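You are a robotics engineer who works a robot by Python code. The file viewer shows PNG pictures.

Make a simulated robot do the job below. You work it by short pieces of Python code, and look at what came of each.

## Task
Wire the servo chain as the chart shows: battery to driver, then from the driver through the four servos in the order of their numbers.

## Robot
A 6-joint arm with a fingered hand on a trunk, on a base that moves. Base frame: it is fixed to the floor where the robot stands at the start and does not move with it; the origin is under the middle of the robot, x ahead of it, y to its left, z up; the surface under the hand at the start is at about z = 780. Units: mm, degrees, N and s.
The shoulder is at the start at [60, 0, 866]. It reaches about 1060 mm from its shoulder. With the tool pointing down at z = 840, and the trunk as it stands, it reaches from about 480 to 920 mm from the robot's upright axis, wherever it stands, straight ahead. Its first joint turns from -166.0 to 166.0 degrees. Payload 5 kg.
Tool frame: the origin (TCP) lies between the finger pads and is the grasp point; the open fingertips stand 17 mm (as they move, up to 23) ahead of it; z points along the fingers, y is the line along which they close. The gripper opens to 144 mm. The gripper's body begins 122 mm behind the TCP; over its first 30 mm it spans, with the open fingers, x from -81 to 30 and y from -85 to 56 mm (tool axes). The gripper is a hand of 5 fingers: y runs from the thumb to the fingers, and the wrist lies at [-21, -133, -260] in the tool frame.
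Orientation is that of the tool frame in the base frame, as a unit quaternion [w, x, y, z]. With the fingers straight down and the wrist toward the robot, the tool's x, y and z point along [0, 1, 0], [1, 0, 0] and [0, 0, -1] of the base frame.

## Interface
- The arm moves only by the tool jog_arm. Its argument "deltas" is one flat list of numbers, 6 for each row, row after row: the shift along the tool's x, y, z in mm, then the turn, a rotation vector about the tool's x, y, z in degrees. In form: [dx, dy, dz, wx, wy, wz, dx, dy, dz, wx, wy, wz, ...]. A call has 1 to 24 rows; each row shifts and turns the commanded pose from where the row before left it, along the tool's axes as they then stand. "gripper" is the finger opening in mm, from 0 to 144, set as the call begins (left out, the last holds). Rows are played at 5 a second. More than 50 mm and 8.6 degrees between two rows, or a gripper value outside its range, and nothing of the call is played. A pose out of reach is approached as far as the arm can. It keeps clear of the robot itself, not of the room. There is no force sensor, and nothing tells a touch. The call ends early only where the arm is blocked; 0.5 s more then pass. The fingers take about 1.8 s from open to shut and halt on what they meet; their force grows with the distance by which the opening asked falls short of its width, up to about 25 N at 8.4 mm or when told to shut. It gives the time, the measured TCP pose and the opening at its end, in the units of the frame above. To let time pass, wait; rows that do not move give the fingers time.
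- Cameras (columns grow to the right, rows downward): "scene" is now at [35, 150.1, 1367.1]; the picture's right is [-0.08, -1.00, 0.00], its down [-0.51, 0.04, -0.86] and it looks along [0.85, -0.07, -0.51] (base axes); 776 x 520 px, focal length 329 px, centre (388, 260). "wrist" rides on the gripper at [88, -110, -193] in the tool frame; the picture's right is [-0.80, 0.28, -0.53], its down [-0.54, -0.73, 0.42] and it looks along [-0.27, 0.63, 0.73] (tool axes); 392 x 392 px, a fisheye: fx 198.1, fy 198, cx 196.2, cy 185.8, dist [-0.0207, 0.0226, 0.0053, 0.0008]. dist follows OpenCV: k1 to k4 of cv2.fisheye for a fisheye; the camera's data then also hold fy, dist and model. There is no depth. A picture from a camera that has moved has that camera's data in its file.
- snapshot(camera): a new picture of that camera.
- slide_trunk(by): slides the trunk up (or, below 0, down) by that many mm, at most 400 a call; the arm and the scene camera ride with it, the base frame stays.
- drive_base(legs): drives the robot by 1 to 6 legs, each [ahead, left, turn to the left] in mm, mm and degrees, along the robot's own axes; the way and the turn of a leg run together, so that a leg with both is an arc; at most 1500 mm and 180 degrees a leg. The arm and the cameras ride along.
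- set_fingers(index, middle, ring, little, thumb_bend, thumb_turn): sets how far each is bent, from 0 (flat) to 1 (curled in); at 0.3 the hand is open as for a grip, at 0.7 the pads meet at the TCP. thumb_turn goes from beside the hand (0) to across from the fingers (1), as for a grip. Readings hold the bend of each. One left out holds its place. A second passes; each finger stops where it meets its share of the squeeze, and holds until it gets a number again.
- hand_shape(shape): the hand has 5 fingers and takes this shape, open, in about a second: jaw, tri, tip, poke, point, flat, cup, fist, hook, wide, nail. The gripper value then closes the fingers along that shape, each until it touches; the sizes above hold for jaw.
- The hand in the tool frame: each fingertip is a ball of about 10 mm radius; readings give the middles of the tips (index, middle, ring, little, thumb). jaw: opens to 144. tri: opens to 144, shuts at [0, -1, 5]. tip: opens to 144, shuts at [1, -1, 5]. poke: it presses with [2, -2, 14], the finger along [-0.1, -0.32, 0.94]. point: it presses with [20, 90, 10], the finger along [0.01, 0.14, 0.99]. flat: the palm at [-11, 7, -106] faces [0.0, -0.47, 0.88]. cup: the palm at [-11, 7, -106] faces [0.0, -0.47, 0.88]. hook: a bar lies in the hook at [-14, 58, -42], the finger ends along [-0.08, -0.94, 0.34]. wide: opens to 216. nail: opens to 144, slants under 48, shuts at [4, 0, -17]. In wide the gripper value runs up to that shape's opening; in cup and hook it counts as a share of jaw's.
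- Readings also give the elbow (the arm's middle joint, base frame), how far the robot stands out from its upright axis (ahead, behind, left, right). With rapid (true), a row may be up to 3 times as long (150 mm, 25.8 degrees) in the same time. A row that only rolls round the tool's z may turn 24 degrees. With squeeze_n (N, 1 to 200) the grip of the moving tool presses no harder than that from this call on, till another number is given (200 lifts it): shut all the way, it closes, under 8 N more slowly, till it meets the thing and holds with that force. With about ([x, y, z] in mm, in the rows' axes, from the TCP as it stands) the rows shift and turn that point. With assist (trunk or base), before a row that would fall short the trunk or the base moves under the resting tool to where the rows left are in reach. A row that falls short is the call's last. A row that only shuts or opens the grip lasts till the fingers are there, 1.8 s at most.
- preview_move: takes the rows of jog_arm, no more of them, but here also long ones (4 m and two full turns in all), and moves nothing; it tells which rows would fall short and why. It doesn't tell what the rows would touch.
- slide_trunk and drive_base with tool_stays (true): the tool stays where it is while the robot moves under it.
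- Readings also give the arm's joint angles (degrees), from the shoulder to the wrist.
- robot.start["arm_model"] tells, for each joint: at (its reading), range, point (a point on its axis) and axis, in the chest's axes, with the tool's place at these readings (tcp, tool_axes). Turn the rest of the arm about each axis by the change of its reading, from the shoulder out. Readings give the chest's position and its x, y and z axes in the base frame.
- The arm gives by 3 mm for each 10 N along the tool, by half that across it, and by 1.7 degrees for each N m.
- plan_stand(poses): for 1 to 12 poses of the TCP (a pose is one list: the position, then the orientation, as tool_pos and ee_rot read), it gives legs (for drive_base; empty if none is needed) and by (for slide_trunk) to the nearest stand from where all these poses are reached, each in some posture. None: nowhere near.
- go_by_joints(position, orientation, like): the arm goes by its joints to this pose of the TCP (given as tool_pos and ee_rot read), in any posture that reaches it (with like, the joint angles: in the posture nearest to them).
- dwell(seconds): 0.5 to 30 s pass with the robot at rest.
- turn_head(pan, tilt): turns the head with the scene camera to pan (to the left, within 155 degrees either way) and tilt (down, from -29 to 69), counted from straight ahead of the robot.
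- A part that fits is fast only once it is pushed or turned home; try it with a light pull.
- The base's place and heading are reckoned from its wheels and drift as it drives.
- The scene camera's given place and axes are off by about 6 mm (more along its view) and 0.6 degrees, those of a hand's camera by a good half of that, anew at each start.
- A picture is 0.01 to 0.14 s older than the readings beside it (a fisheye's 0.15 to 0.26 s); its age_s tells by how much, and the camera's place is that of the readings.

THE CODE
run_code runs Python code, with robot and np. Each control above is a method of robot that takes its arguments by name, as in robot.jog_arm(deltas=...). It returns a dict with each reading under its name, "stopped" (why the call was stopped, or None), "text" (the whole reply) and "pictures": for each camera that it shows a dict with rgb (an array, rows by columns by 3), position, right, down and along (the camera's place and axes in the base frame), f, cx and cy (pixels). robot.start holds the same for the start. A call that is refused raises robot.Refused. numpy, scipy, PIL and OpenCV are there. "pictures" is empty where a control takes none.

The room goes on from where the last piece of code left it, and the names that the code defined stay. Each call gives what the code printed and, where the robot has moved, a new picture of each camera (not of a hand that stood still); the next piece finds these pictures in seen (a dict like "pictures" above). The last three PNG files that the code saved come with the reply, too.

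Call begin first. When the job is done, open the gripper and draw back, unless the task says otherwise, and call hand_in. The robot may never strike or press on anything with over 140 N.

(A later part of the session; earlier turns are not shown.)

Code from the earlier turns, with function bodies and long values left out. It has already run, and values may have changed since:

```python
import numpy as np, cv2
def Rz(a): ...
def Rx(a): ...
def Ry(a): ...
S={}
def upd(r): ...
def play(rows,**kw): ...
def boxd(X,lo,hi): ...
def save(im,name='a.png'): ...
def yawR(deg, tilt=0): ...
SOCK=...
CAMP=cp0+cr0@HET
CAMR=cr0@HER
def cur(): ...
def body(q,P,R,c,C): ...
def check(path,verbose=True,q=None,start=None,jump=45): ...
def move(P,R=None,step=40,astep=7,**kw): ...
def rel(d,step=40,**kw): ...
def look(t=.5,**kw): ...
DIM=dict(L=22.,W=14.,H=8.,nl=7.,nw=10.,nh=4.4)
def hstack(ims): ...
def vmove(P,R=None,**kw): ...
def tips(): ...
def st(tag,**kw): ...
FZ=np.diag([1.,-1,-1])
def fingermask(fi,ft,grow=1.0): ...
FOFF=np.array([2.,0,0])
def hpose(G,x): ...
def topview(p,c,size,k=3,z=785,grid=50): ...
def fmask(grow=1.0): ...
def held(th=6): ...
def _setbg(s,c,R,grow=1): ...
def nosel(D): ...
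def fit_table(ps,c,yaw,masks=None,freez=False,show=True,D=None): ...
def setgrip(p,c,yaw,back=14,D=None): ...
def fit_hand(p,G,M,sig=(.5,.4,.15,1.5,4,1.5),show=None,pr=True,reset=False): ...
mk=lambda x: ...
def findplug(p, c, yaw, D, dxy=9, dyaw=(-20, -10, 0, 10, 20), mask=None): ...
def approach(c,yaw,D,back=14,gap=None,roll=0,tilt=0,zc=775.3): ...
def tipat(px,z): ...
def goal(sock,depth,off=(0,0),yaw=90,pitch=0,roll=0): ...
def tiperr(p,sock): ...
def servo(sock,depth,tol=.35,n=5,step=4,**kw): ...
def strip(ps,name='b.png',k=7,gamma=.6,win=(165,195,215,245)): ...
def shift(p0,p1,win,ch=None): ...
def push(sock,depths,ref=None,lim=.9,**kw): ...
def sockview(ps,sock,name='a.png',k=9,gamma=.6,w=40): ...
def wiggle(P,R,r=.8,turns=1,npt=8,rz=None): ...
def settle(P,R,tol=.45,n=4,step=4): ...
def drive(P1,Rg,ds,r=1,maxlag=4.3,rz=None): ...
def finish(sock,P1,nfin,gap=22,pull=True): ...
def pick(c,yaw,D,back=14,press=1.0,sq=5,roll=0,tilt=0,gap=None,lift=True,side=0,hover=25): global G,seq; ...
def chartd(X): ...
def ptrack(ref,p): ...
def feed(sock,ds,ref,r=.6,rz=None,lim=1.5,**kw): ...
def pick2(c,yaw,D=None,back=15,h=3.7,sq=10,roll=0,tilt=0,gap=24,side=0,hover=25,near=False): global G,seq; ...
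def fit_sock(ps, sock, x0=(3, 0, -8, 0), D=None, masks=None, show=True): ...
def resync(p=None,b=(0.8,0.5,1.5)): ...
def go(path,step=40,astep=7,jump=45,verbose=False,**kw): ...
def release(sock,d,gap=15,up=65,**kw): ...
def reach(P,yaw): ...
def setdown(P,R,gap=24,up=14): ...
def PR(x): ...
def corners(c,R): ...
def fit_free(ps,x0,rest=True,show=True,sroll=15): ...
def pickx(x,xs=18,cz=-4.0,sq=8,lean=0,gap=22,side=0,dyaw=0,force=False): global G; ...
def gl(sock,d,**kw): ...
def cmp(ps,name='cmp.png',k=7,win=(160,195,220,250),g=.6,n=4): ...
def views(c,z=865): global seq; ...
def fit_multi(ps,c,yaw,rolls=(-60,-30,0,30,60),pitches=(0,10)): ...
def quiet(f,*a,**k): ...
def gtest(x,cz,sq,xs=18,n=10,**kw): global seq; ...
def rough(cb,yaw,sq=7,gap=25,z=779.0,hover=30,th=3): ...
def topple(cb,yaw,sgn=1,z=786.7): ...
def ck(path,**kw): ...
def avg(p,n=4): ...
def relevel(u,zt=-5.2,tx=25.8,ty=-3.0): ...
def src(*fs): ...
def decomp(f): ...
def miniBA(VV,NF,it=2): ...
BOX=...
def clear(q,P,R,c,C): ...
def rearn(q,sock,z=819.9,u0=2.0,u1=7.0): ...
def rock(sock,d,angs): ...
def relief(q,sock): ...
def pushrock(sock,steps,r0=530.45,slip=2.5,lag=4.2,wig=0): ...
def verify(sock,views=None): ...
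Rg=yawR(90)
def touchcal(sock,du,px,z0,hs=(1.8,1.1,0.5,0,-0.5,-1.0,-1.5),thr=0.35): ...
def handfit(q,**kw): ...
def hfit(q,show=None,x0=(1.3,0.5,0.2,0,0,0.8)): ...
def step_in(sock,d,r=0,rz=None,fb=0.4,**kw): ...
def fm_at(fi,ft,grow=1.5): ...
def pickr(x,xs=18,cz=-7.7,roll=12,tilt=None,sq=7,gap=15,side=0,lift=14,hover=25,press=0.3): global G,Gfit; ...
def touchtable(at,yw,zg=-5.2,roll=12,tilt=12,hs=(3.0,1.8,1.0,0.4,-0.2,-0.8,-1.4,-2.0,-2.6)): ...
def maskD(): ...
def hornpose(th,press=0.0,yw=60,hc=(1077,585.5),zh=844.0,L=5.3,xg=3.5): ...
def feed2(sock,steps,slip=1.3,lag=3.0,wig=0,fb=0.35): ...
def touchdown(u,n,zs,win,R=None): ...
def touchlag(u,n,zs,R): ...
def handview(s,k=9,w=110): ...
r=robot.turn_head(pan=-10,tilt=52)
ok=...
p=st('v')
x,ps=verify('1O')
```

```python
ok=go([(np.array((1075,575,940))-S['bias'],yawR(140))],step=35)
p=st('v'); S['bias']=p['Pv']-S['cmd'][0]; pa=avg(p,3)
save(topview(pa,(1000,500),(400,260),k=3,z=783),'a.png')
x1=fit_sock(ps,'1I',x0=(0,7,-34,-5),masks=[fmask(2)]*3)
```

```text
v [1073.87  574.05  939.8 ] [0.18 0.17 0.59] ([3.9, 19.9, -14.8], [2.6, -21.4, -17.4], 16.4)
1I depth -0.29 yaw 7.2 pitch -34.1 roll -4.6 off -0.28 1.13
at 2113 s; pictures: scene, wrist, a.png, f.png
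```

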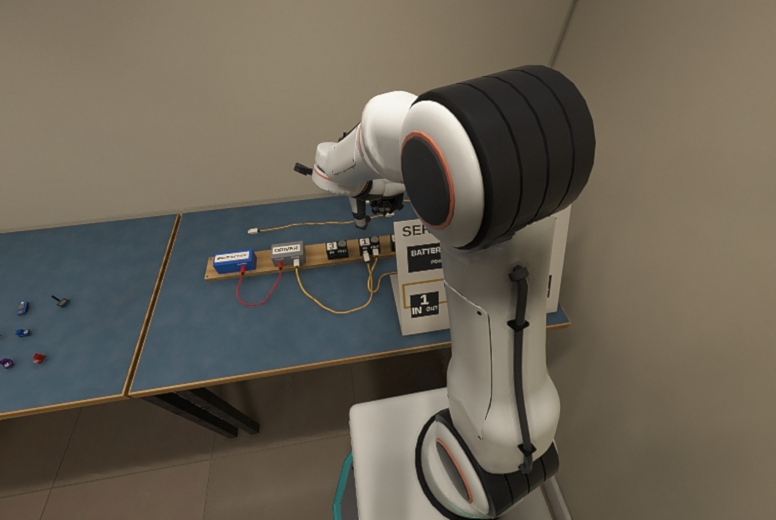

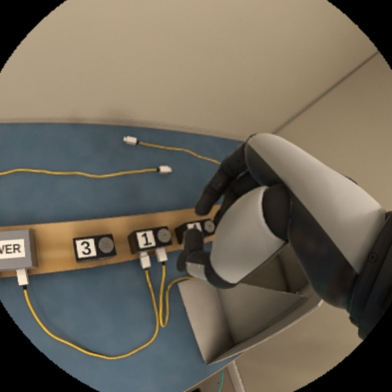

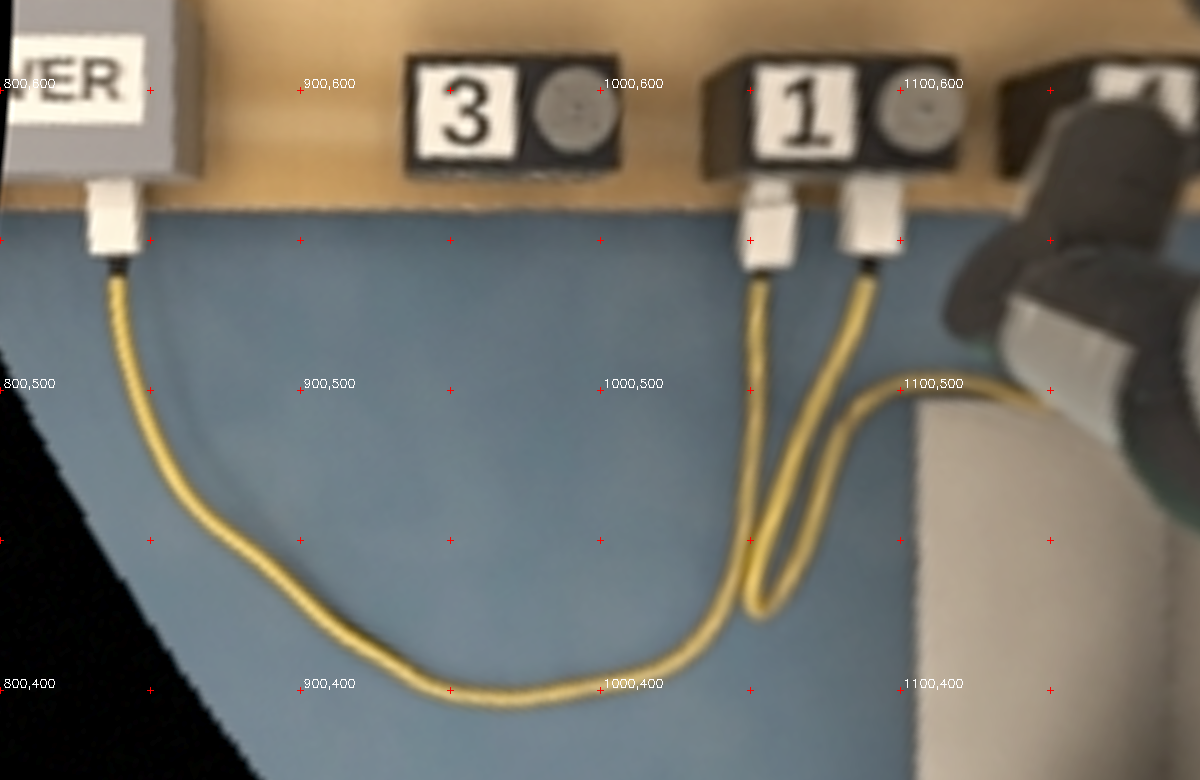

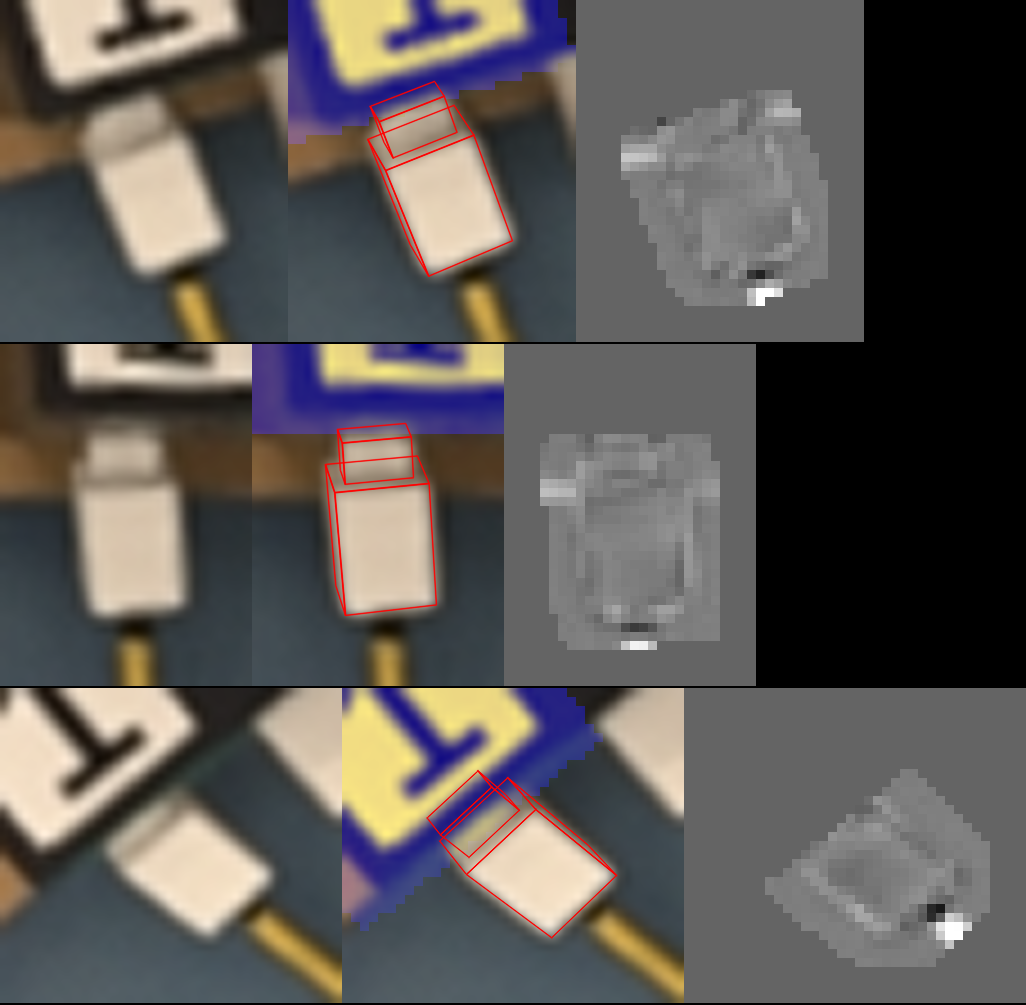

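```python
src(chartd, boxd, handview)
print(BOX)
def ingoal(c,Rp,roll,xs=18,cy=0.0,cz=-10.3,lean=0):
    Rh=Rx(-roll)@FZ          # plug axes in the tool frame
    R=Rp@Ry(lean)@Rh.T
    K=np.array([4,cy,cz])
    P=np.array(c,float)-(xs-4)*Rp[:,0]-R@K
    return P,R
for roll in (10,15,22,25):
    P,R=ingoal(SOCK['1O'],Rz(90),roll)
    print(roll,P.round(1),np.abs(R-yawR(90)@Rx(roll)).max().round(3),ck([(P+(0,0,40)-S['bias'],R),(P-S['bias'],R)]))
```

```text
def chartd (X) :
    pd=<poly=np.array(poly,np.float32); L120:<X>; x=next(X) else L250; goto L120; L250:; max(0,-cv2.pointPolygonTest(poly,(float(x[1]),float(x[2])),True)); x=np.array; d2=?(x); return np.hypot(d2,np.maximum(np.maximum((u0-X[(None:None,0)]),(X[(None:None,0)]-u1)),0)); SWAP; SWAP; x=?; RERAISE>; prop=[[295,780],[425,1000],[435,998],[480,780]]; return np.minimum.reduce([pd([[285,780],[446,1050],[455,1046],[300,780]],1103,1555),pd([[290,779],[290,784],[496,784],[496,779]],1103,1555),pd(prop,1150,1205),pd(prop,1440,1470)])
def boxd (X, lo, hi) :
    d=np.maximum(np.maximum((np.array(lo)-X),(X-np.array(hi))),0); return np.linalg.norm(d,axis=1)
def handview (s, k=9, w=110) :
    uv=proj(s,np.array([(s['P']+(s['R']@np.array((-10, 0, -60))))]))[0]; y0=int((uv[1]-(w/2))); x0=int((uv[0]-(w/2))); im=cv2.resize((255*((s['rgb'][(y0:(y0+w),x0:(x0+w))]/255.0)**0.6)).astype(np.uint8),None,fx=k,fy=k,interpolation=cv2.INTER_CUBIC); L402:<s['ft']>; X=next(s['ft']) else L632; q=proj(s,np.array([(s['P']+(s['R']@X))]))[0]; cv2.circle(im,(int(((q[0]-x0)*k)),int(((q[1]-y0)*k))),3,(255, 0, 0),-1); goto L402; L632:; s['o']=(x0,y0,k); return im
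[((585, 558, 779), (1338, 638, 791)), ((615, 568, 791), (875, 630, 839)), ((935, 568, 791), (997, 604, 846)), ((1030, 568, 791), (1092, 604, 846)), ((1125, 568, 791), (1187, 604, 846)), ((1220, 568, 791), (1282, 604, 846))]
10 [1074.3  550.   805.8] 0.0 (True, ['[1074.  548.  842.] q [-17.  33. 101. -49.  69. 108.] err 0.0 jump 5', '  [1074.  548.  802.] q [-17.  38. 101. -49.  64. 112.] err 0.0 jump 4', "  {'table': (44, 'knuckles'), 'board': (6, 'knuckles'), 'wall': (195, 'cam'), 'rwall': (327, 'upper'), 'chart': (17, 'knuckles')} True"])
15 [1073.4  550.   806. ] 0.0 (False, ['[1074.  548.  842.] q [-15.  32. 102. -44.  65. 104.] err 0.0 jump 5', '  [1074.  548.  802.] q [-15.  36. 102. -44.  60. 108.] err 0.0 jump 5', "  {'table': (41, 'knuckles'), 'board': (3, 'knuckles'), 'wall': (195, 'cam'), 'rwall': (327, 'upper'), 'chart': (14, 'knuckles')} False"])
22 [1072.2  550.   806.4] 0.0 (False, ['[1072.  548.  843.] q [-11.  30. 104. -35.  59.  98.] err 0.0 jump 5', '  [1072.  548.  803.] q [-11.  34. 104. -35.  54. 102.] err 0.0 jump 5', "  {'table': (35, 'knuckles'), 'board': (0, 'knuckles'), 'wall': (195, 'cam'), 'rwall': (327, 'upper'), 'chart': (9, 'knuckles')} False"])
25 [1071.7  550.   806.6] 0.0 (False, ['[1072.  548.  843.] q [ -9.  30. 104. -31.  57.  95.] err 0.0 jump 6', '  [1072.  548.  803.] q [ -9.  34. 104. -31.  52.  98.] err 0.0 jump 5', "  {'table': (32, 'knuckles'), 'board': (0, 'knuckles'), 'wall': (195, 'cam'), 'rwall': (327, 'upper'), 'chart': (8, 'knuckles')} False"])
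at 2113 s; pictures: none, as the robot has not moved
```

```python
print(FOFF); src(fingermask)
for yw in (15,25,35,190):
    R=yawR(yw); P=np.array((1012,404,776.0))
    print(yw, ck([(P+(0,0,120)-S['bias'],yawR(90 if yw<100 else 150)),(P+(0,0,60)-S['bias'],R),(P-S['bias'],R),(P+(-10,-45,0)-S['bias'],R)]))
for sock in ('1I','3I'):
  for roll in (-20,-27):
    P,R=ingoal(SOCK[sock],Rz(90),roll)
    print(sock,roll,P.round(1),ck([(P+(0,-20,60)-S['bias'],R),(P-S['bias'],R)]))
for yw in (135,150,165,180):
    P,R=ingoal((982,580,848),Rz(yw),-30)
    print('horn',yw,P.round(1),ck([(P+(0,0,30)-S['bias'],yawR(yw)),(P-S['bias'],R)]))
```

```text
[2. 0. 0.]
def fingermask (fi, ft, grow=1.0) :
    pc=handcam(V[0]); m=np.zeros((1568, 1568),np.uint8); fi=np.array(fi,float); ft=np.array(ft,float); seg=<L50:<np.linspace(0,1,12)>; t=next(np.linspace(0,1,12)) else L406; X=(a+((b-a)*t)); uv=proj(pc,X)[0]; r=((((r0+((r1-r0)*t))/np.linalg.norm((X-CAMP)))*198)+grow); cv2.circle(m,(int(((uv[0]*4)*16)),int(((uv[1]*4)*16))),int(((r*4)*16)),1,-1,cv2.LINE_8,4); goto L50; L406:; return None>; seg(fi,(fi+(2, 16, -19)),9,10); seg((fi+(2, 16, -19)),(fi+(6, 30, -56)),10,11); seg(ft,(ft+(0, -17, -29)),10.3,14); seg((ft+(0, -17, -29)),(ft+(0, -33, -80)),14,17); return (m.reshape(392,4,392,4).mean((1, 3))>0.4)
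15 (False, ['[1012.  402.  892.] q [-35.  20. 117. -55.  83. 120.] err 0.0 jump 8', '  [1012.  402.  832.] q [-20.  37.  99. -26.  97. 154.] err 0.0 jump 5', '  [1012.  402.  772.] q [-20.  44.  98. -23.  89. 157.] err 0.0 jump 7', '  [1002.  357.  772.] q [-23.  40. 106. -19.  84. 161.] err 0.0 jump 8', "  {'table': (20, 'knuckles'), 'board': (86, 'palm'), 'wall': (265, 'knuckles'), 'rwall': (327, 'upper'), 'chart': (-10, 'knuckles')} False"])
25 (False, ['[1012.  402.  892.] q [-35.  20. 117. -55.  83. 120.] err 0.0 jump 8', '  [1012.  402.  832.] q [-22.  37.  99. -31.  97. 149.] err 0.0 jump 4', '  [1012.  402.  772.] q [-22.  44.  98. -28.  89. 152.] err 0.0 jump 7', '  [1002.  357.  772.] q [-25.  40. 106. -24.  84. 156.] err 0.0 jump 8', "  {'table': (20, 'knuckles'), 'board': (92, 'palm'), 'wall': (265, 'knuckles'), 'rwall': (327, 'upper'), 'chart': (-10, 'knuckles')} False"])
35 (False, ['[1012.  402.  892.] q [-35.  20. 117. -55.  83. 120.] err 0.0 jump 8', '  [1012.  402.  832.] q [-25.  36. 101. -35.  95. 145.] err 0.0 jump 5', '  [1012.  402.  772.] q [-25.  43. 100. -32.  88. 148.] err 0.0 jump 7', '  [1002.  357.  772.] q [-28.  39. 107. -28.  83. 152.] err 0.0 jump 7', "  {'table': (20, 'knuckles'), 'board': (92, 'cam'), 'wall': (265, 'knuckles'), 'rwall': (327, 'upper'), 'chart': (-10, 'knuckles')} False"])
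190 (False, ['[1012.  402.  892.] q [-34.   2. 141. -75.  44. 105.] err 0.0 jump 8', '  [1012.  402.  832.] q [ -19.    8.  147. -154.   14.  156.] err 4.9 jump 32', '  [1012.  402.  772.] q [ -21.   20.  146. -164.   27.  161.] err 7.4 jump 13', '  [1002.  357.  772.] q [ -25.   18.  147. -155.   22.  158.] err 23.8 jump 9', "  {'table': (20, 'knuckles'), 'board': (84, 'knuckles'), 'wall': (272, 'knuckles'), 'rwall': (327, 'upper'), 'chart': (-4, 'knuckles')} False"])
1I -20 [1049.6  550.   806.2] (True, ['[1050.  528.  863.] q [-32.  45.  90. -78. 104. 111.] err 0.0 jump 10', '  [1050.  548.  803.] q [-31.  54.  84. -77. 100. 114.] err 0.0 jump 9', "  {'table': (54, 'knuckles'), 'board': (10, 'palm'), 'wall': (195, 'cam'), 'rwall': (327, 'upper'), 'chart': (30, 'palm')} True"])
1I -27 [1050.7  550.   806.7] (True, ['[1051.  528.  863.] q [-33.  50.  86. -85. 112. 108.] err 0.0 jump 10', '  [1051.  548.  803.] q [-32.  59.  80. -84. 109. 111.] err 0.0 jump 9', "  {'table': (52, 'palm'), 'board': (7, 'palm'), 'wall': (195, 'cam'), 'rwall': (327, 'upper'), 'chart': (30, 'palm')} True"])
3I -20 [954.5 550.  806.1] (True, ['[955. 528. 862.] q [-39.  53.  76. -79. 116. 104.] err 0.0 jump 13', '  [955. 548. 802.] q [-38.  62.  69. -78. 113. 106.] err 0.0 jump 9', "  {'table': (54, 'knuckles'), 'board': (10, 'palm'), 'wall': (195, 'cam'), 'rwall': (327, 'upper'), 'chart': (40, 'palm')} True"])
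3I -27 [955.7 550.  806.6] (True, ['[956. 528. 863.] q [-40.  58.  71. -88. 125.  99.] err 0.0 jump 13', '  [956. 548. 803.] q [-39.  67.  63. -87. 123. 101.] err 0.0 jump 9', "  {'table': (52, 'palm'), 'board': (10, 'palm'), 'wall': (195, 'cam'), 'rwall': (327, 'upper'), 'chart': (39, 'palm')} True"])
horn 135 [998.4 570.9 839.1] (True, ['[999. 569. 865.] q [-27.  28. 108. -68.  52.  98.] err 0.0 jump 9', '  [999. 569. 835.] q [ -39.   42.  110. -106.   80.  128.] err 0.0 jump 16', "  {'table': (82, 'palm'), 'board': (26, 'knuckles'), 'wall': (235, 'knuckles'), 'rwall': (327, 'upper'), 'chart': (50, 'palm')} True"])
horn 150 [1000.2  575.5  839.1] (True, ['[1000.  574.  865.] q [-24.  25. 113. -72.  39.  95.] err 0.0 jump 6', '  [1000.  574.  835.] q [ -36.   37.  121. -123.   71.  138.] err 0.0 jump 23', "  {'table': (82, 'palm'), 'board': (24, 'knuckles'), 'wall': (224, 'knuckles'), 'rwall': (327, 'upper'), 'chart': (47, 'palm')} True"])
horn 165 [1000.7  580.3  839.1] (True, ['[1001.  578.  865.] q [-20.  23. 116. -74.  26.  89.] err 0.0 jump 7', '  [1001.  578.  835.] q [ -30.   34.  129. -146.   66.  148.] err 0.0 jump 37', "  {'table': (82, 'palm'), 'board': (20, 'knuckles'), 'wall': (210, 'knuckles'), 'rwall': (327, 'upper'), 'chart': (38, 'palm')} True"])
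horn 180 [1000.   585.2  839.1] (False, ['[1000.  583.  865.] q [-16.  23. 117. -71.  12.  78.] err 0.0 jump 9', '  [1000.  583.  835.] q [ -23.   32.  132. -164.   60.  153.] err 12.5 jump 70', "  {'table': (82, 'palm'), 'board': (19, 'knuckles'), 'wall': (197, 'knuckles'), 'rwall': (327, 'upper'), 'chart': (31, 'wrist')} False"])
at 2113 s; pictures: none, as the robot has not moved
```

```python
R=yawR(28); Pc=np.array((1020,407.3,776.2)); P=Pc-R@np.array((4,-0.8,0))
path=[(np.array((985,520,930)),yawR(120)),(np.array((990,430,890)),yawR(70)),(P+(0,0,35),R)]
print(go([(a-S['bias'],b) for a,b in path],step=30,gripper=10))
p=st('hov'); S['bias']=p['Pv']-S['cmd'][0]; print(p['nf'],S['bias'])
im=topview(avg(p,3),(1020,470),(200,220),k=4,z=781.5)
save(im,'a.png')
```

```text
True
hov [1016.78  405.78  808.95] [0.01 0.35 0.72] ([4.4, 15.1, -14.1], [3.1, -16.6, -16.9], 9.5)
1 [-0.29319027  2.9643228   1.45646235]
at 2119 s; pictures: scene, wrist, a.png
```

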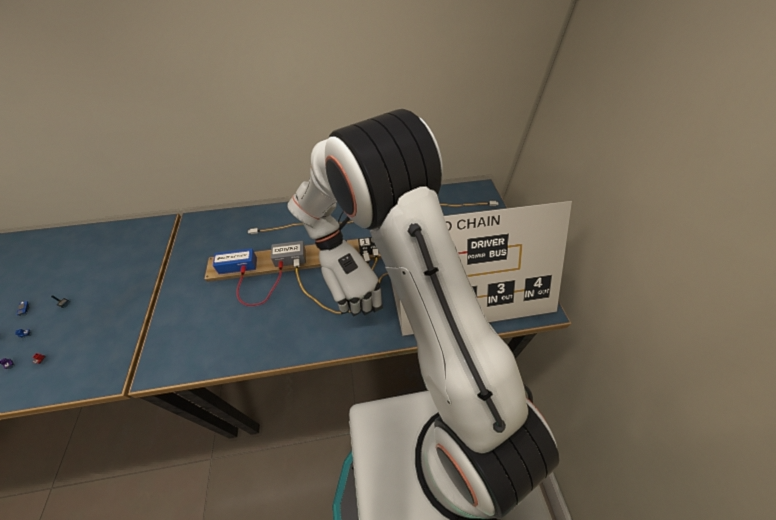

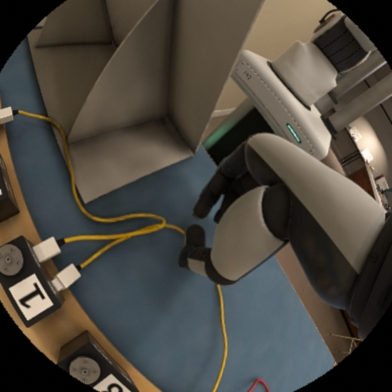

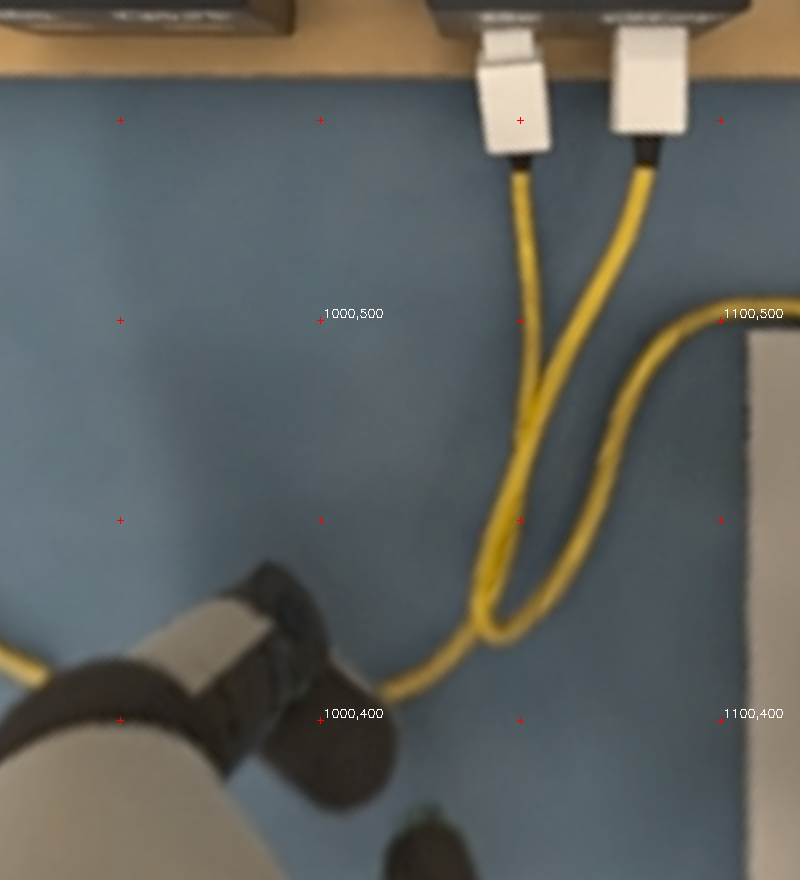

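```python
vmove(P+(0,0,8),R,step=8); p=st('pre'); print(p['nf'])
S['bias']=p['Pv']-S['cmd'][0]
vmove(P+(0,0,0.3),R,step=2); p=st('down'); ims=[topview(p,(1030,480),(140,200),k=3,z=781.5)]
for d in ((0,-12,0),(-3,-12,0),(-5,-12,0)):
    rel(d,step=3); p=st('drag'); ims.append(topview(p,(1030,480),(140,200),k=3,z=781.5))
save(hstack(ims),'a.png')
```

```text
pre [1016.28  404.15  784.69] [0.01 0.32 0.86] ([4.4, 15.1, -14.1], [3.1, -16.6, -16.9], 9.5)
1
down [1017.13  404.98  778.05] [-0.08  0.38  0.78] ([4.4, 15.1, -14.1], [3.1, -16.6, -16.9], 9.5)
drag [1019.19  391.92  777.98] [-0.08  0.38  0.68] ([4.4, 15.1, -14.1], [3.0, -17.2, -17.1], 9.6)
drag [1013.99  381.84  775.81] [-0.07  0.32  0.74] ([4.4, 15.1, -14.1], [2.9, -16.7, -17.6], 9.6)
drag [1011.14  368.08  777.27] [-0.13  0.32  0.82] ([4.4, 15.1, -14.1], [3.3, -16.2, -17.6], 9.7)
at 2128 s; pictures: scene, wrist, a.png
```

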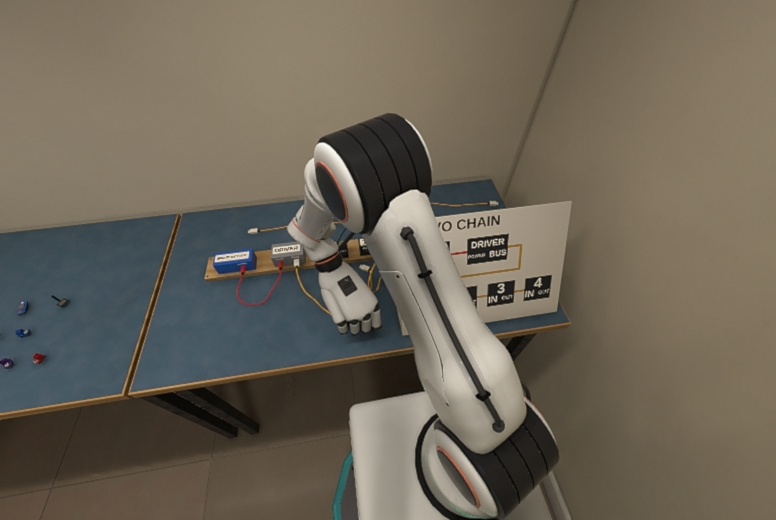

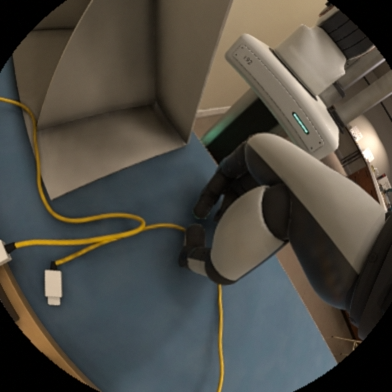

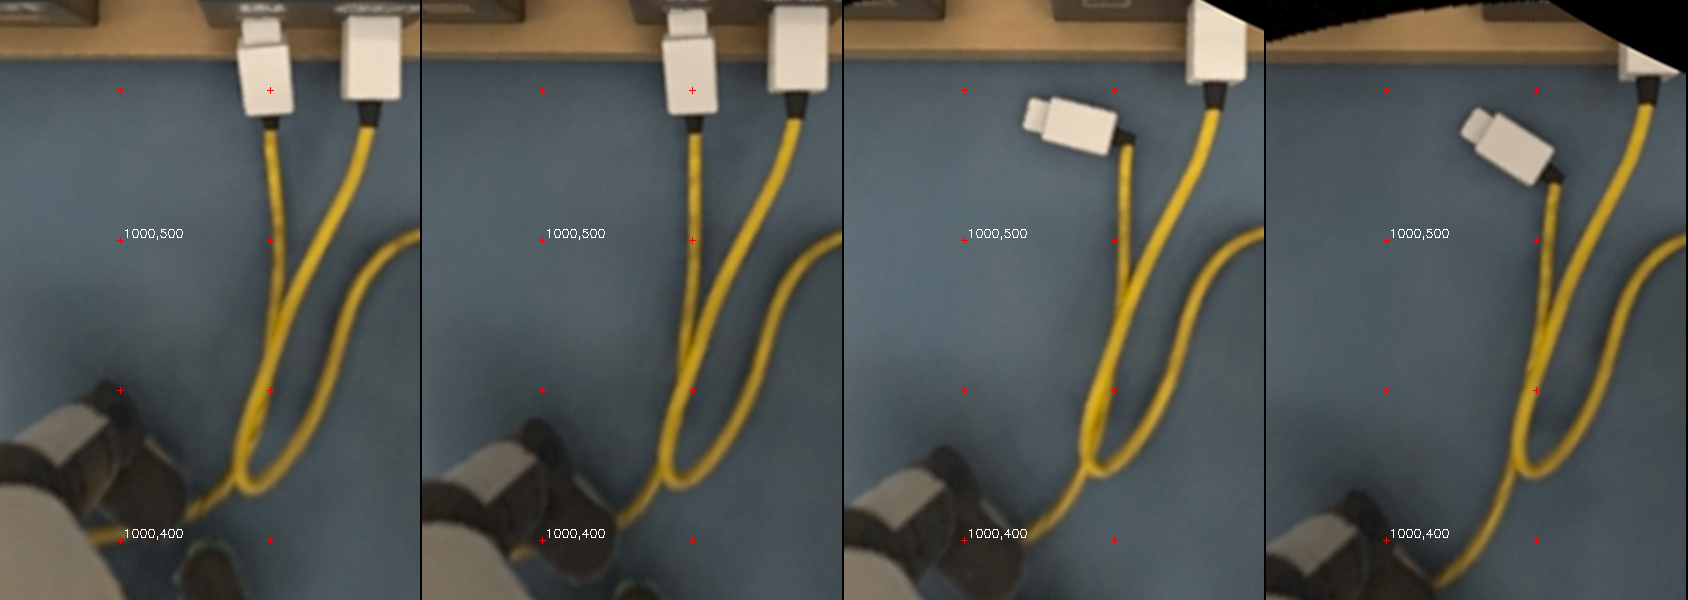

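```python
ims=[]
for d in ((-25,-5,0),(-25,-8,0),(-15,-15,0),(-10,-15,0)):
    rel(d,step=4); p=look(); print(cur()[0].round(1),p['nf'],tips()); ims.append(topview(p,(1010,460),(160,200),k=2.5,z=781.5))
save(hstack(ims),'a.png')
```

```text
[985.7 361.9 776.7] 0 ([4.4, 15.1, -14.1], [3.3, -16.2, -17.6], 9.7)
[961.7 356.  774.6] 0 ([4.4, 15.1, -14.1], [3.3, -16.2, -17.6], 9.7)
[945.7 339.9 776.6] 0 ([4.4, 15.1, -14.1], [3.3, -16.2, -17.6], 9.7)
[936.3 324.  777.5] 0 ([4.4, 15.1, -14.1], [3.3, -16.2, -17.6], 9.7)
at 2136 s; pictures: scene, wrist, a.png
```

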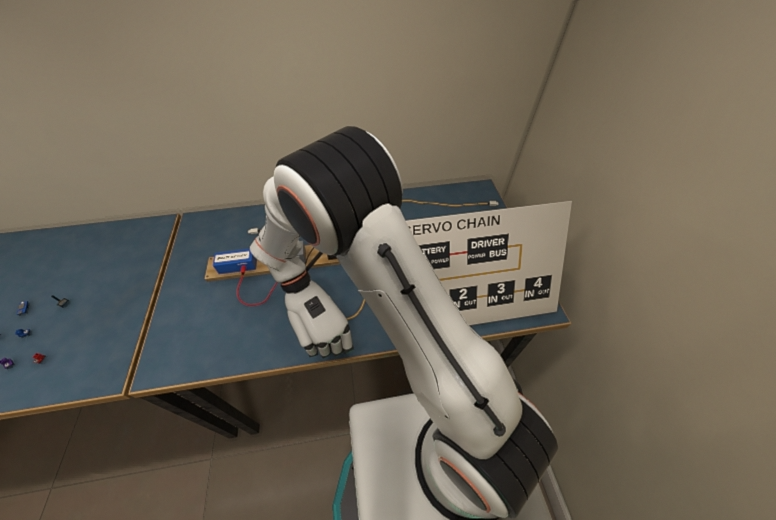

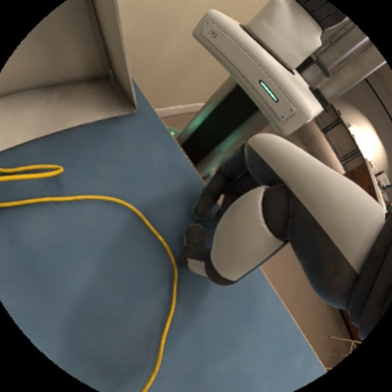

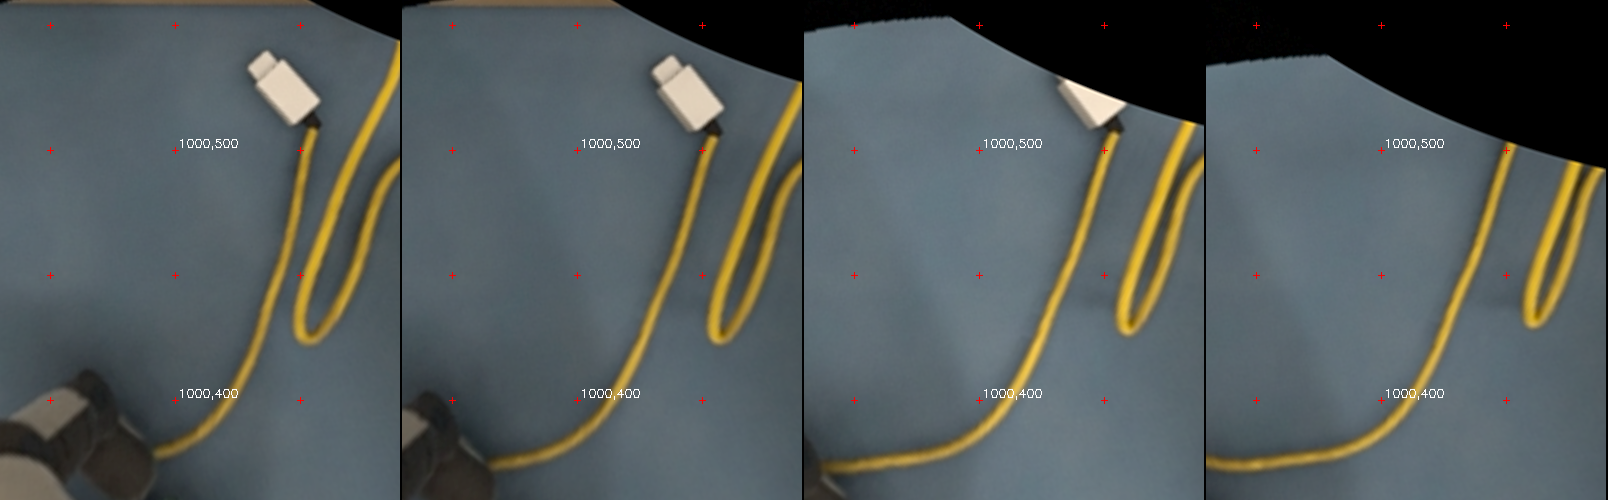

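```python
rel((0,0,25),step=8)
print(go([(np.array((960,400,880))-S['bias'],yawR(60)),(np.array((1030,510,900))-S['bias'],yawR(75))],step=30))
r=robot.hand_shape(shape='poke'); upd(r); print(r['fingertips'],r['bend'])
p=st('poke'); S['bias']=p['Pv']-S['cmd'][0]; print(p['nf'],S['bias'])
pa=avg(p,3)
cA,yA=findplug(pa,(1037,531,783.1),128,DIM)
save(topview(pa,(1030,500),(200,200),k=4,z=783),'a.png')
```

```text
True
[[1.8, 8.7, 7.9], [-13.8, -4.3, -63.5], [-34.6, -8.4, -74.7], [-54.4, -13.2, -81.1], [13.9, 1.0, -53.7]] [0.67, 0.92, 0.93, 0.93, 1.0, 0.95]
poke [1031.13  511.73  900.62] [0.18 0.34 0.73] ([3.2, 1.1, 5.3], [9.7, -4.4, -58.2], 0.1)
6 [0.26949965 4.12538834 2.56930389]
coarse [9.800e-01 1.036e+03 5.295e+02 1.280e+02]
fit [1035.82  530.1   783.1   127.34] rms 6.8
at 2142 s; pictures: scene, wrist, a.png
```

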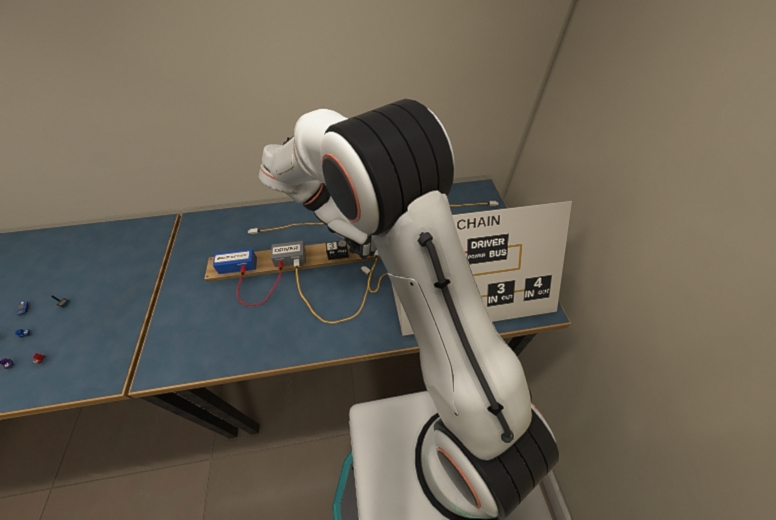

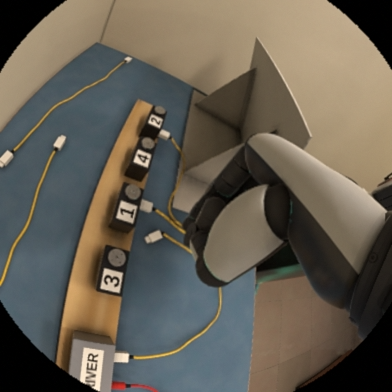

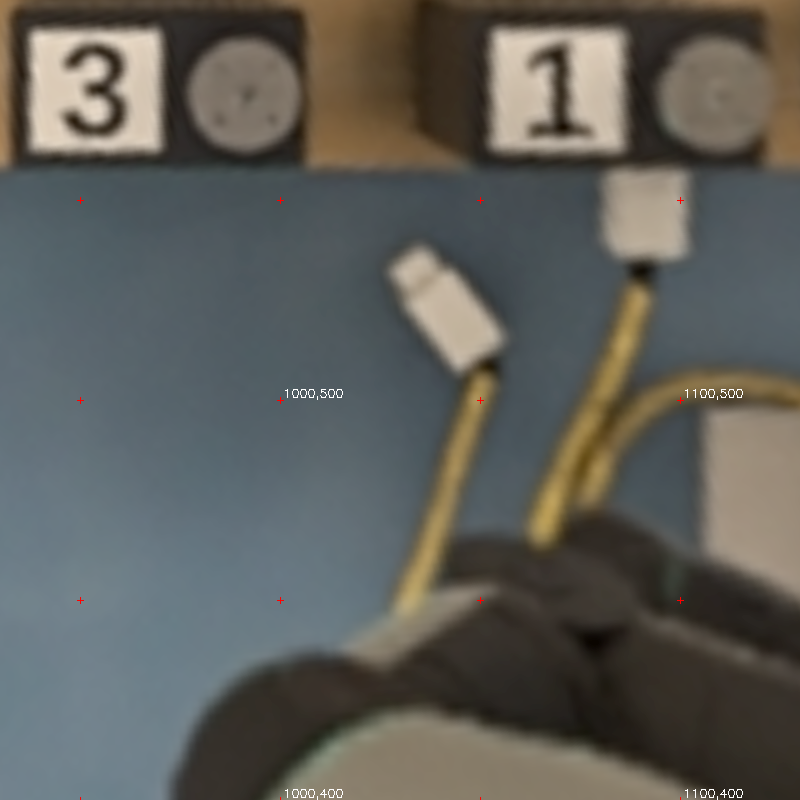

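```python
R=yawR(70); ctr=cA-11*np.array((np.cos(np.radians(yA)),np.sin(np.radians(yA)),0)); 
tipT=np.array((4.5,0.5,14.0))
P=np.array((ctr[0],ctr[1],787.1))-R@tipT
print(P, go([(P+(0,0,35)-S['bias'],R)],step=20))
p=st('hov'); S['bias']=p['Pv']-S['cmd'][0]
vmove(P+(0,0,5),R,step=6); p=st('pre'); S['bias']=p['Pv']-S['cmd'][0]; ims=[p['rgb']]
vmove(P+(0,0,-0.8),R,step=2); p=st('down'); ims.append(p['rgb'])
rel((-10,-5,0),step=2); p=st('drag'); ims.append(p['rgb'])
save(hstack([cv2.resize(i[170:280,130:240],None,fx=4,fy=4,interpolation=cv2.INTER_CUBIC) for i in ims]),'a.png')
```

```text
[1040.48757159  517.30083547  801.1       ] True
hov [1039.63  515.99  835.72] [0.17 0.28 0.62] ([3.9, -0.6, 3.6], [9.6, -3.8, -58.5], 0.1)
pre [1039.95  516.97  807.1 ] [0.09 0.28 0.62] ([3.9, -0.6, 3.6], [9.6, -3.8, -58.5], 0.1)
!! off [-0.2  0.7  9.6] None
down [1040.16  517.43  805.7 ] [0.49 0.03 0.54] ([3.0, -0.5, 4.0], [8.9, -5.1, -57.9], 0.1)
!! off [0.5 2.9 8.1] None
drag [1031.49  513.71  806.4 ] [0.62 0.01 0.64] ([3.2, 2.3, 5.3], [8.7, -3.8, -57.2], 0.1)
at 2150 s; pictures: scene, wrist, a.png
```

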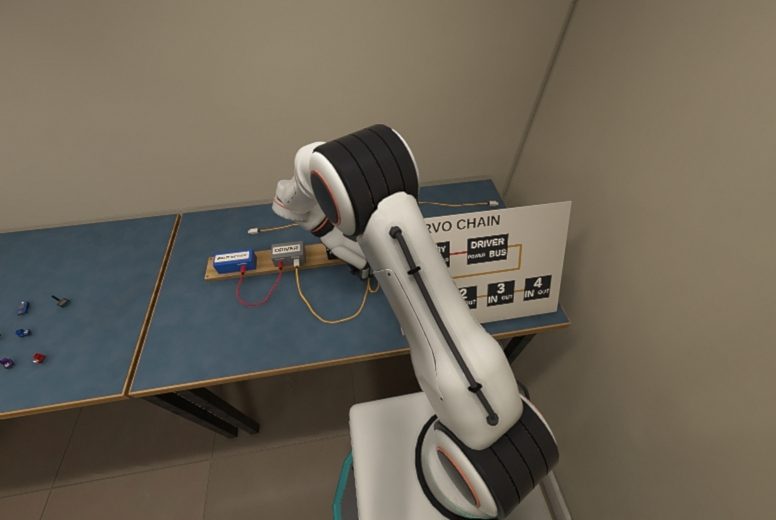

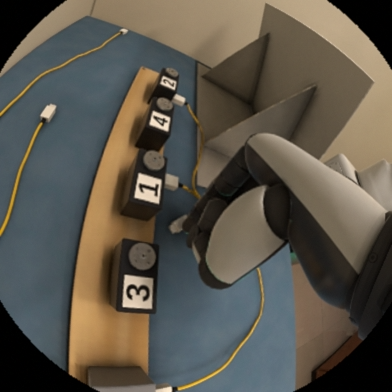

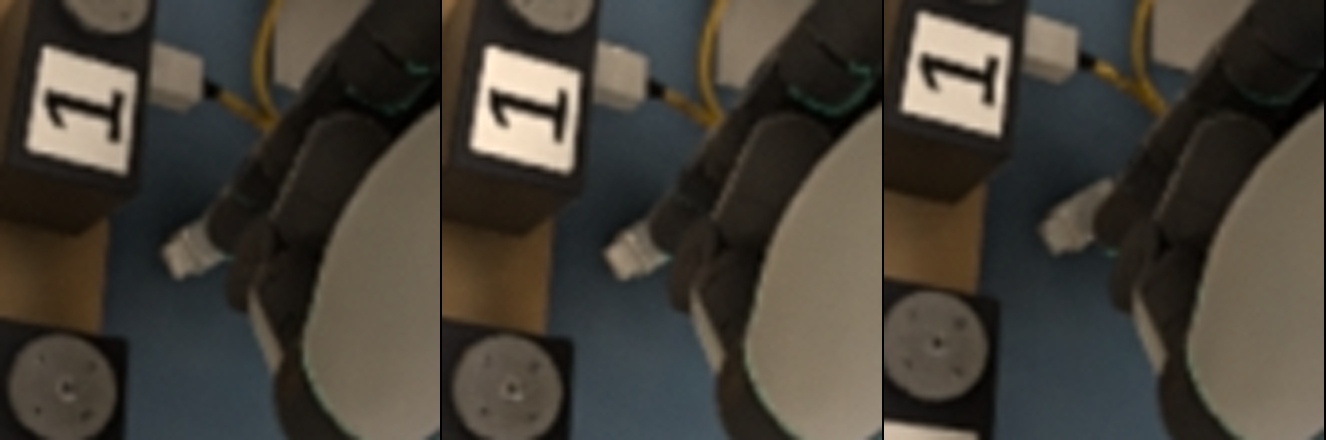

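```python
rel((0,0,12),step=4); p=st('up'); rel((0,0,20),step=10)
print(go([(np.array((1075,560,900))-S['bias'],yawR(125))],step=25))
p=st('v'); S['bias']=p['Pv']-S['cmd'][0]; pa=avg(p,3)
cA,yA=findplug(pa,(1035,530,783.1),140,DIM)
save(topview(pa,(1040,510),(160,160),k=5,z=783),'a.png')
```

```text
up [1029.83  511.92  812.06] [0.13 0.28 0.63] ([3.1, 1.5, 4.8], [8.7, -3.8, -57.2], 0.1)
True
v [1075.36  559.45  900.58] [0.01 0.13 0.63] ([3.1, 1.5, 4.8], [8.7, -3.8, -57.2], 0.1)
coarse [9.7000e-01 1.0345e+03 5.2900e+02 1.3000e+02]
fit [1034.49  529.43  783.1   128.7 ] rms 8.7
at 2155 s; pictures: scene, wrist, a.png
```

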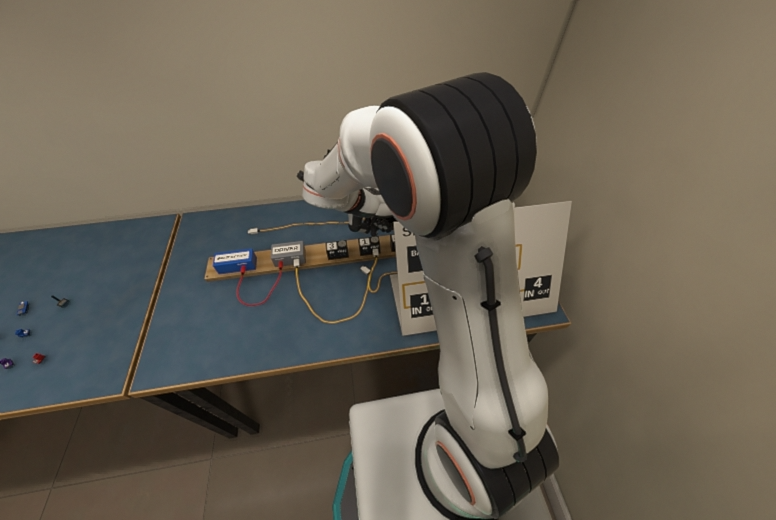

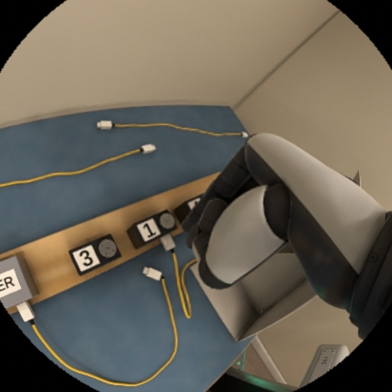

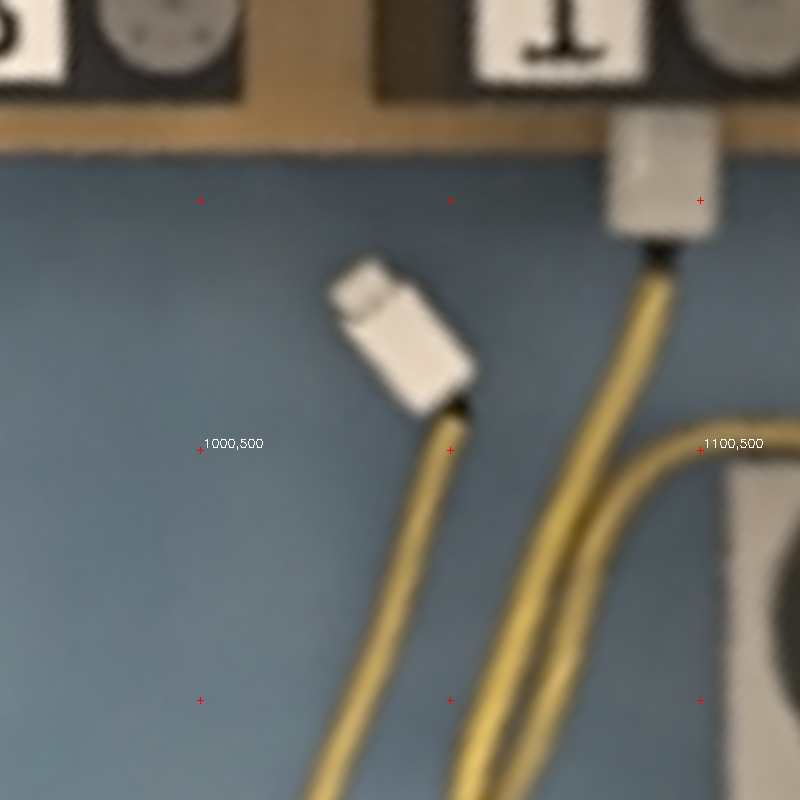

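```python
R=yawR(105)@Rx(-20); E=np.array((4.5,7.0,18.5))
W0=np.array((1060.0,524,781.5)); P=W0-R@E
print(P,go([(P+(-8,-4,60)-S['bias'],R),(P+(-3,-2,25)-S['bias'],R)],step=20))
p=st('hov'); S['bias']=p['Pv']-S['cmd'][0]; ims=[p['rgb']]
vmove(P+(0,0,8),R,step=5); p=st('pre'); S['bias']=p['Pv']-S['cmd'][0]; ims.append(p['rgb'])
vmove(P,R,step=2); p=st('down'); ims.append(p['rgb']); print(p['Pv']-P)
rel((-14,-5,0),step=3); p=st('drag'); ims.append(p['rgb'])
save(hstack([cv2.resize(i[160:280,120:240],None,fx=3.5,fy=3.5,interpolation=cv2.INTER_CUBIC) for i in ims]),'a.png')
```

```text
[1048.69919945  516.31321681  796.49017248] True
hov [1046.19  513.65  820.45] [ 0.2  -0.07  0.5 ] ([3.1, 1.5, 4.8], [8.7, -3.8, -57.2], 0.1)
pre [1048.04  516.82  804.41] [ 0.18 -0.02  0.51] ([3.1, 1.5, 4.8], [8.7, -3.8, -57.2], 0.1)
!! off [-0.2  2.9  7.8] None
down [1048.05  516.52  801.28] [ 0.45 -0.09  0.44] ([2.6, 0.4, 3.8], [8.7, -3.8, -57.2], 0.1)
[-0.65085943  0.20976827  4.791351  ]
!! off [0.9 2.3 6.3] None
drag [1036.26  511.78  801.12] [ 0.55 -0.28  0.39] ([2.8, 0.2, 3.8], [8.7, -3.8, -57.2], 0.1)
at 2163 s; pictures: scene, wrist, a.png
```

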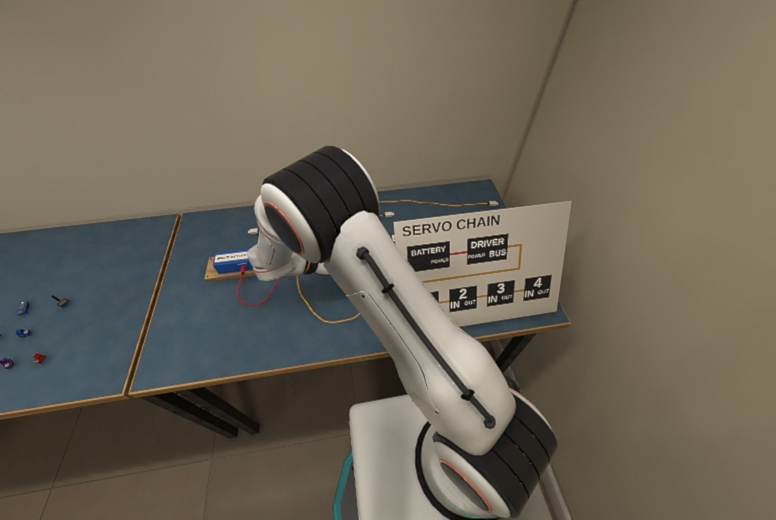

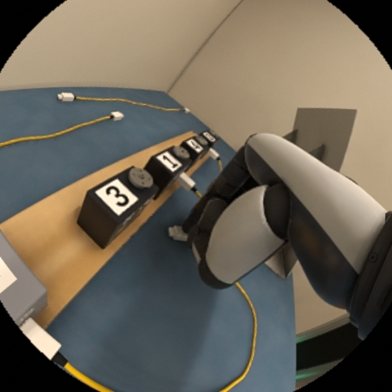

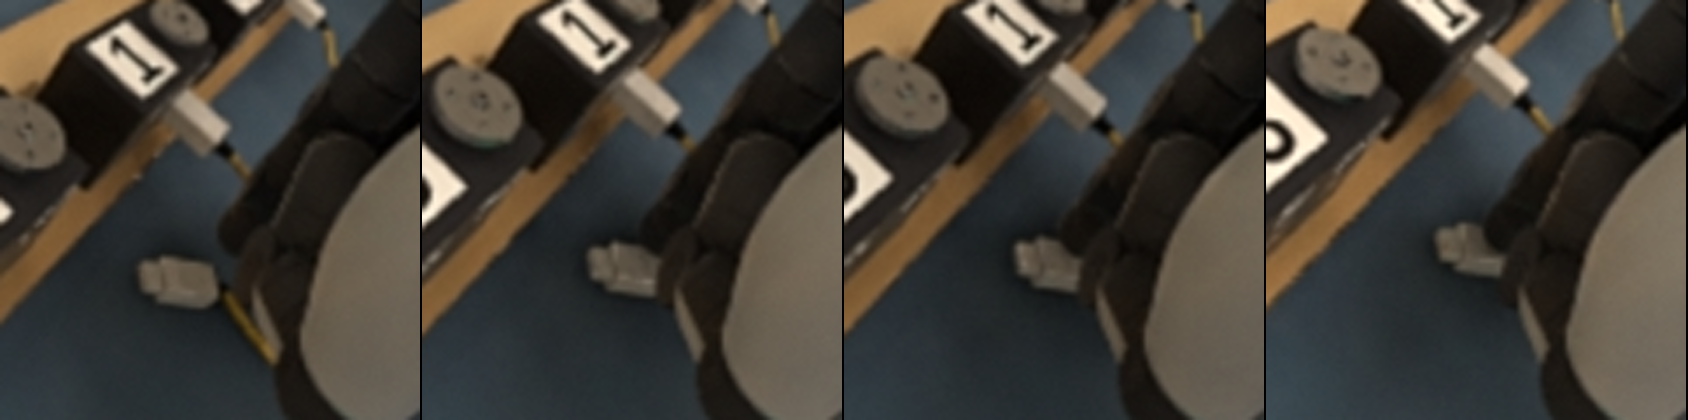

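```python
rel((0,0,3.3),step=1.5); p=st('eased'); ims=[topview(p,(1010,505),(120,100),k=3.5,z=785)]
for d in ((-12,-7,0),(-15,-9,0),(-15,-9,0)):
    rel(d,step=3); p=st('drag'); ims.append(topview(p,(1010,505),(120,100),k=3.5,z=785))
save(hstack(ims),'a.png')
```

```text
eased [1035.37  511.1   801.78] [ 0.37 -0.09  0.46] ([4.6, -1.9, 3.9], [9.8, -4.4, -58.4], 0.1)
drag [1022.71  505.39  801.96] [ 0.51 -0.16  0.43] ([2.5, 0.1, 4.0], [9.7, -5.4, -57.5], 0.1)
drag [1007.3   495.25  800.86] [0.28 0.01 0.46] ([2.6, 0.4, 4.9], [9.2, -3.4, -57.4], 0.1)
drag [993.25 485.68 800.78] [ 0.24 -0.01  0.48] ([2.1, 1.1, 4.1], [9.2, -3.4, -57.4], 0.1)
at 2171 s; pictures: scene, wrist, a.png
```

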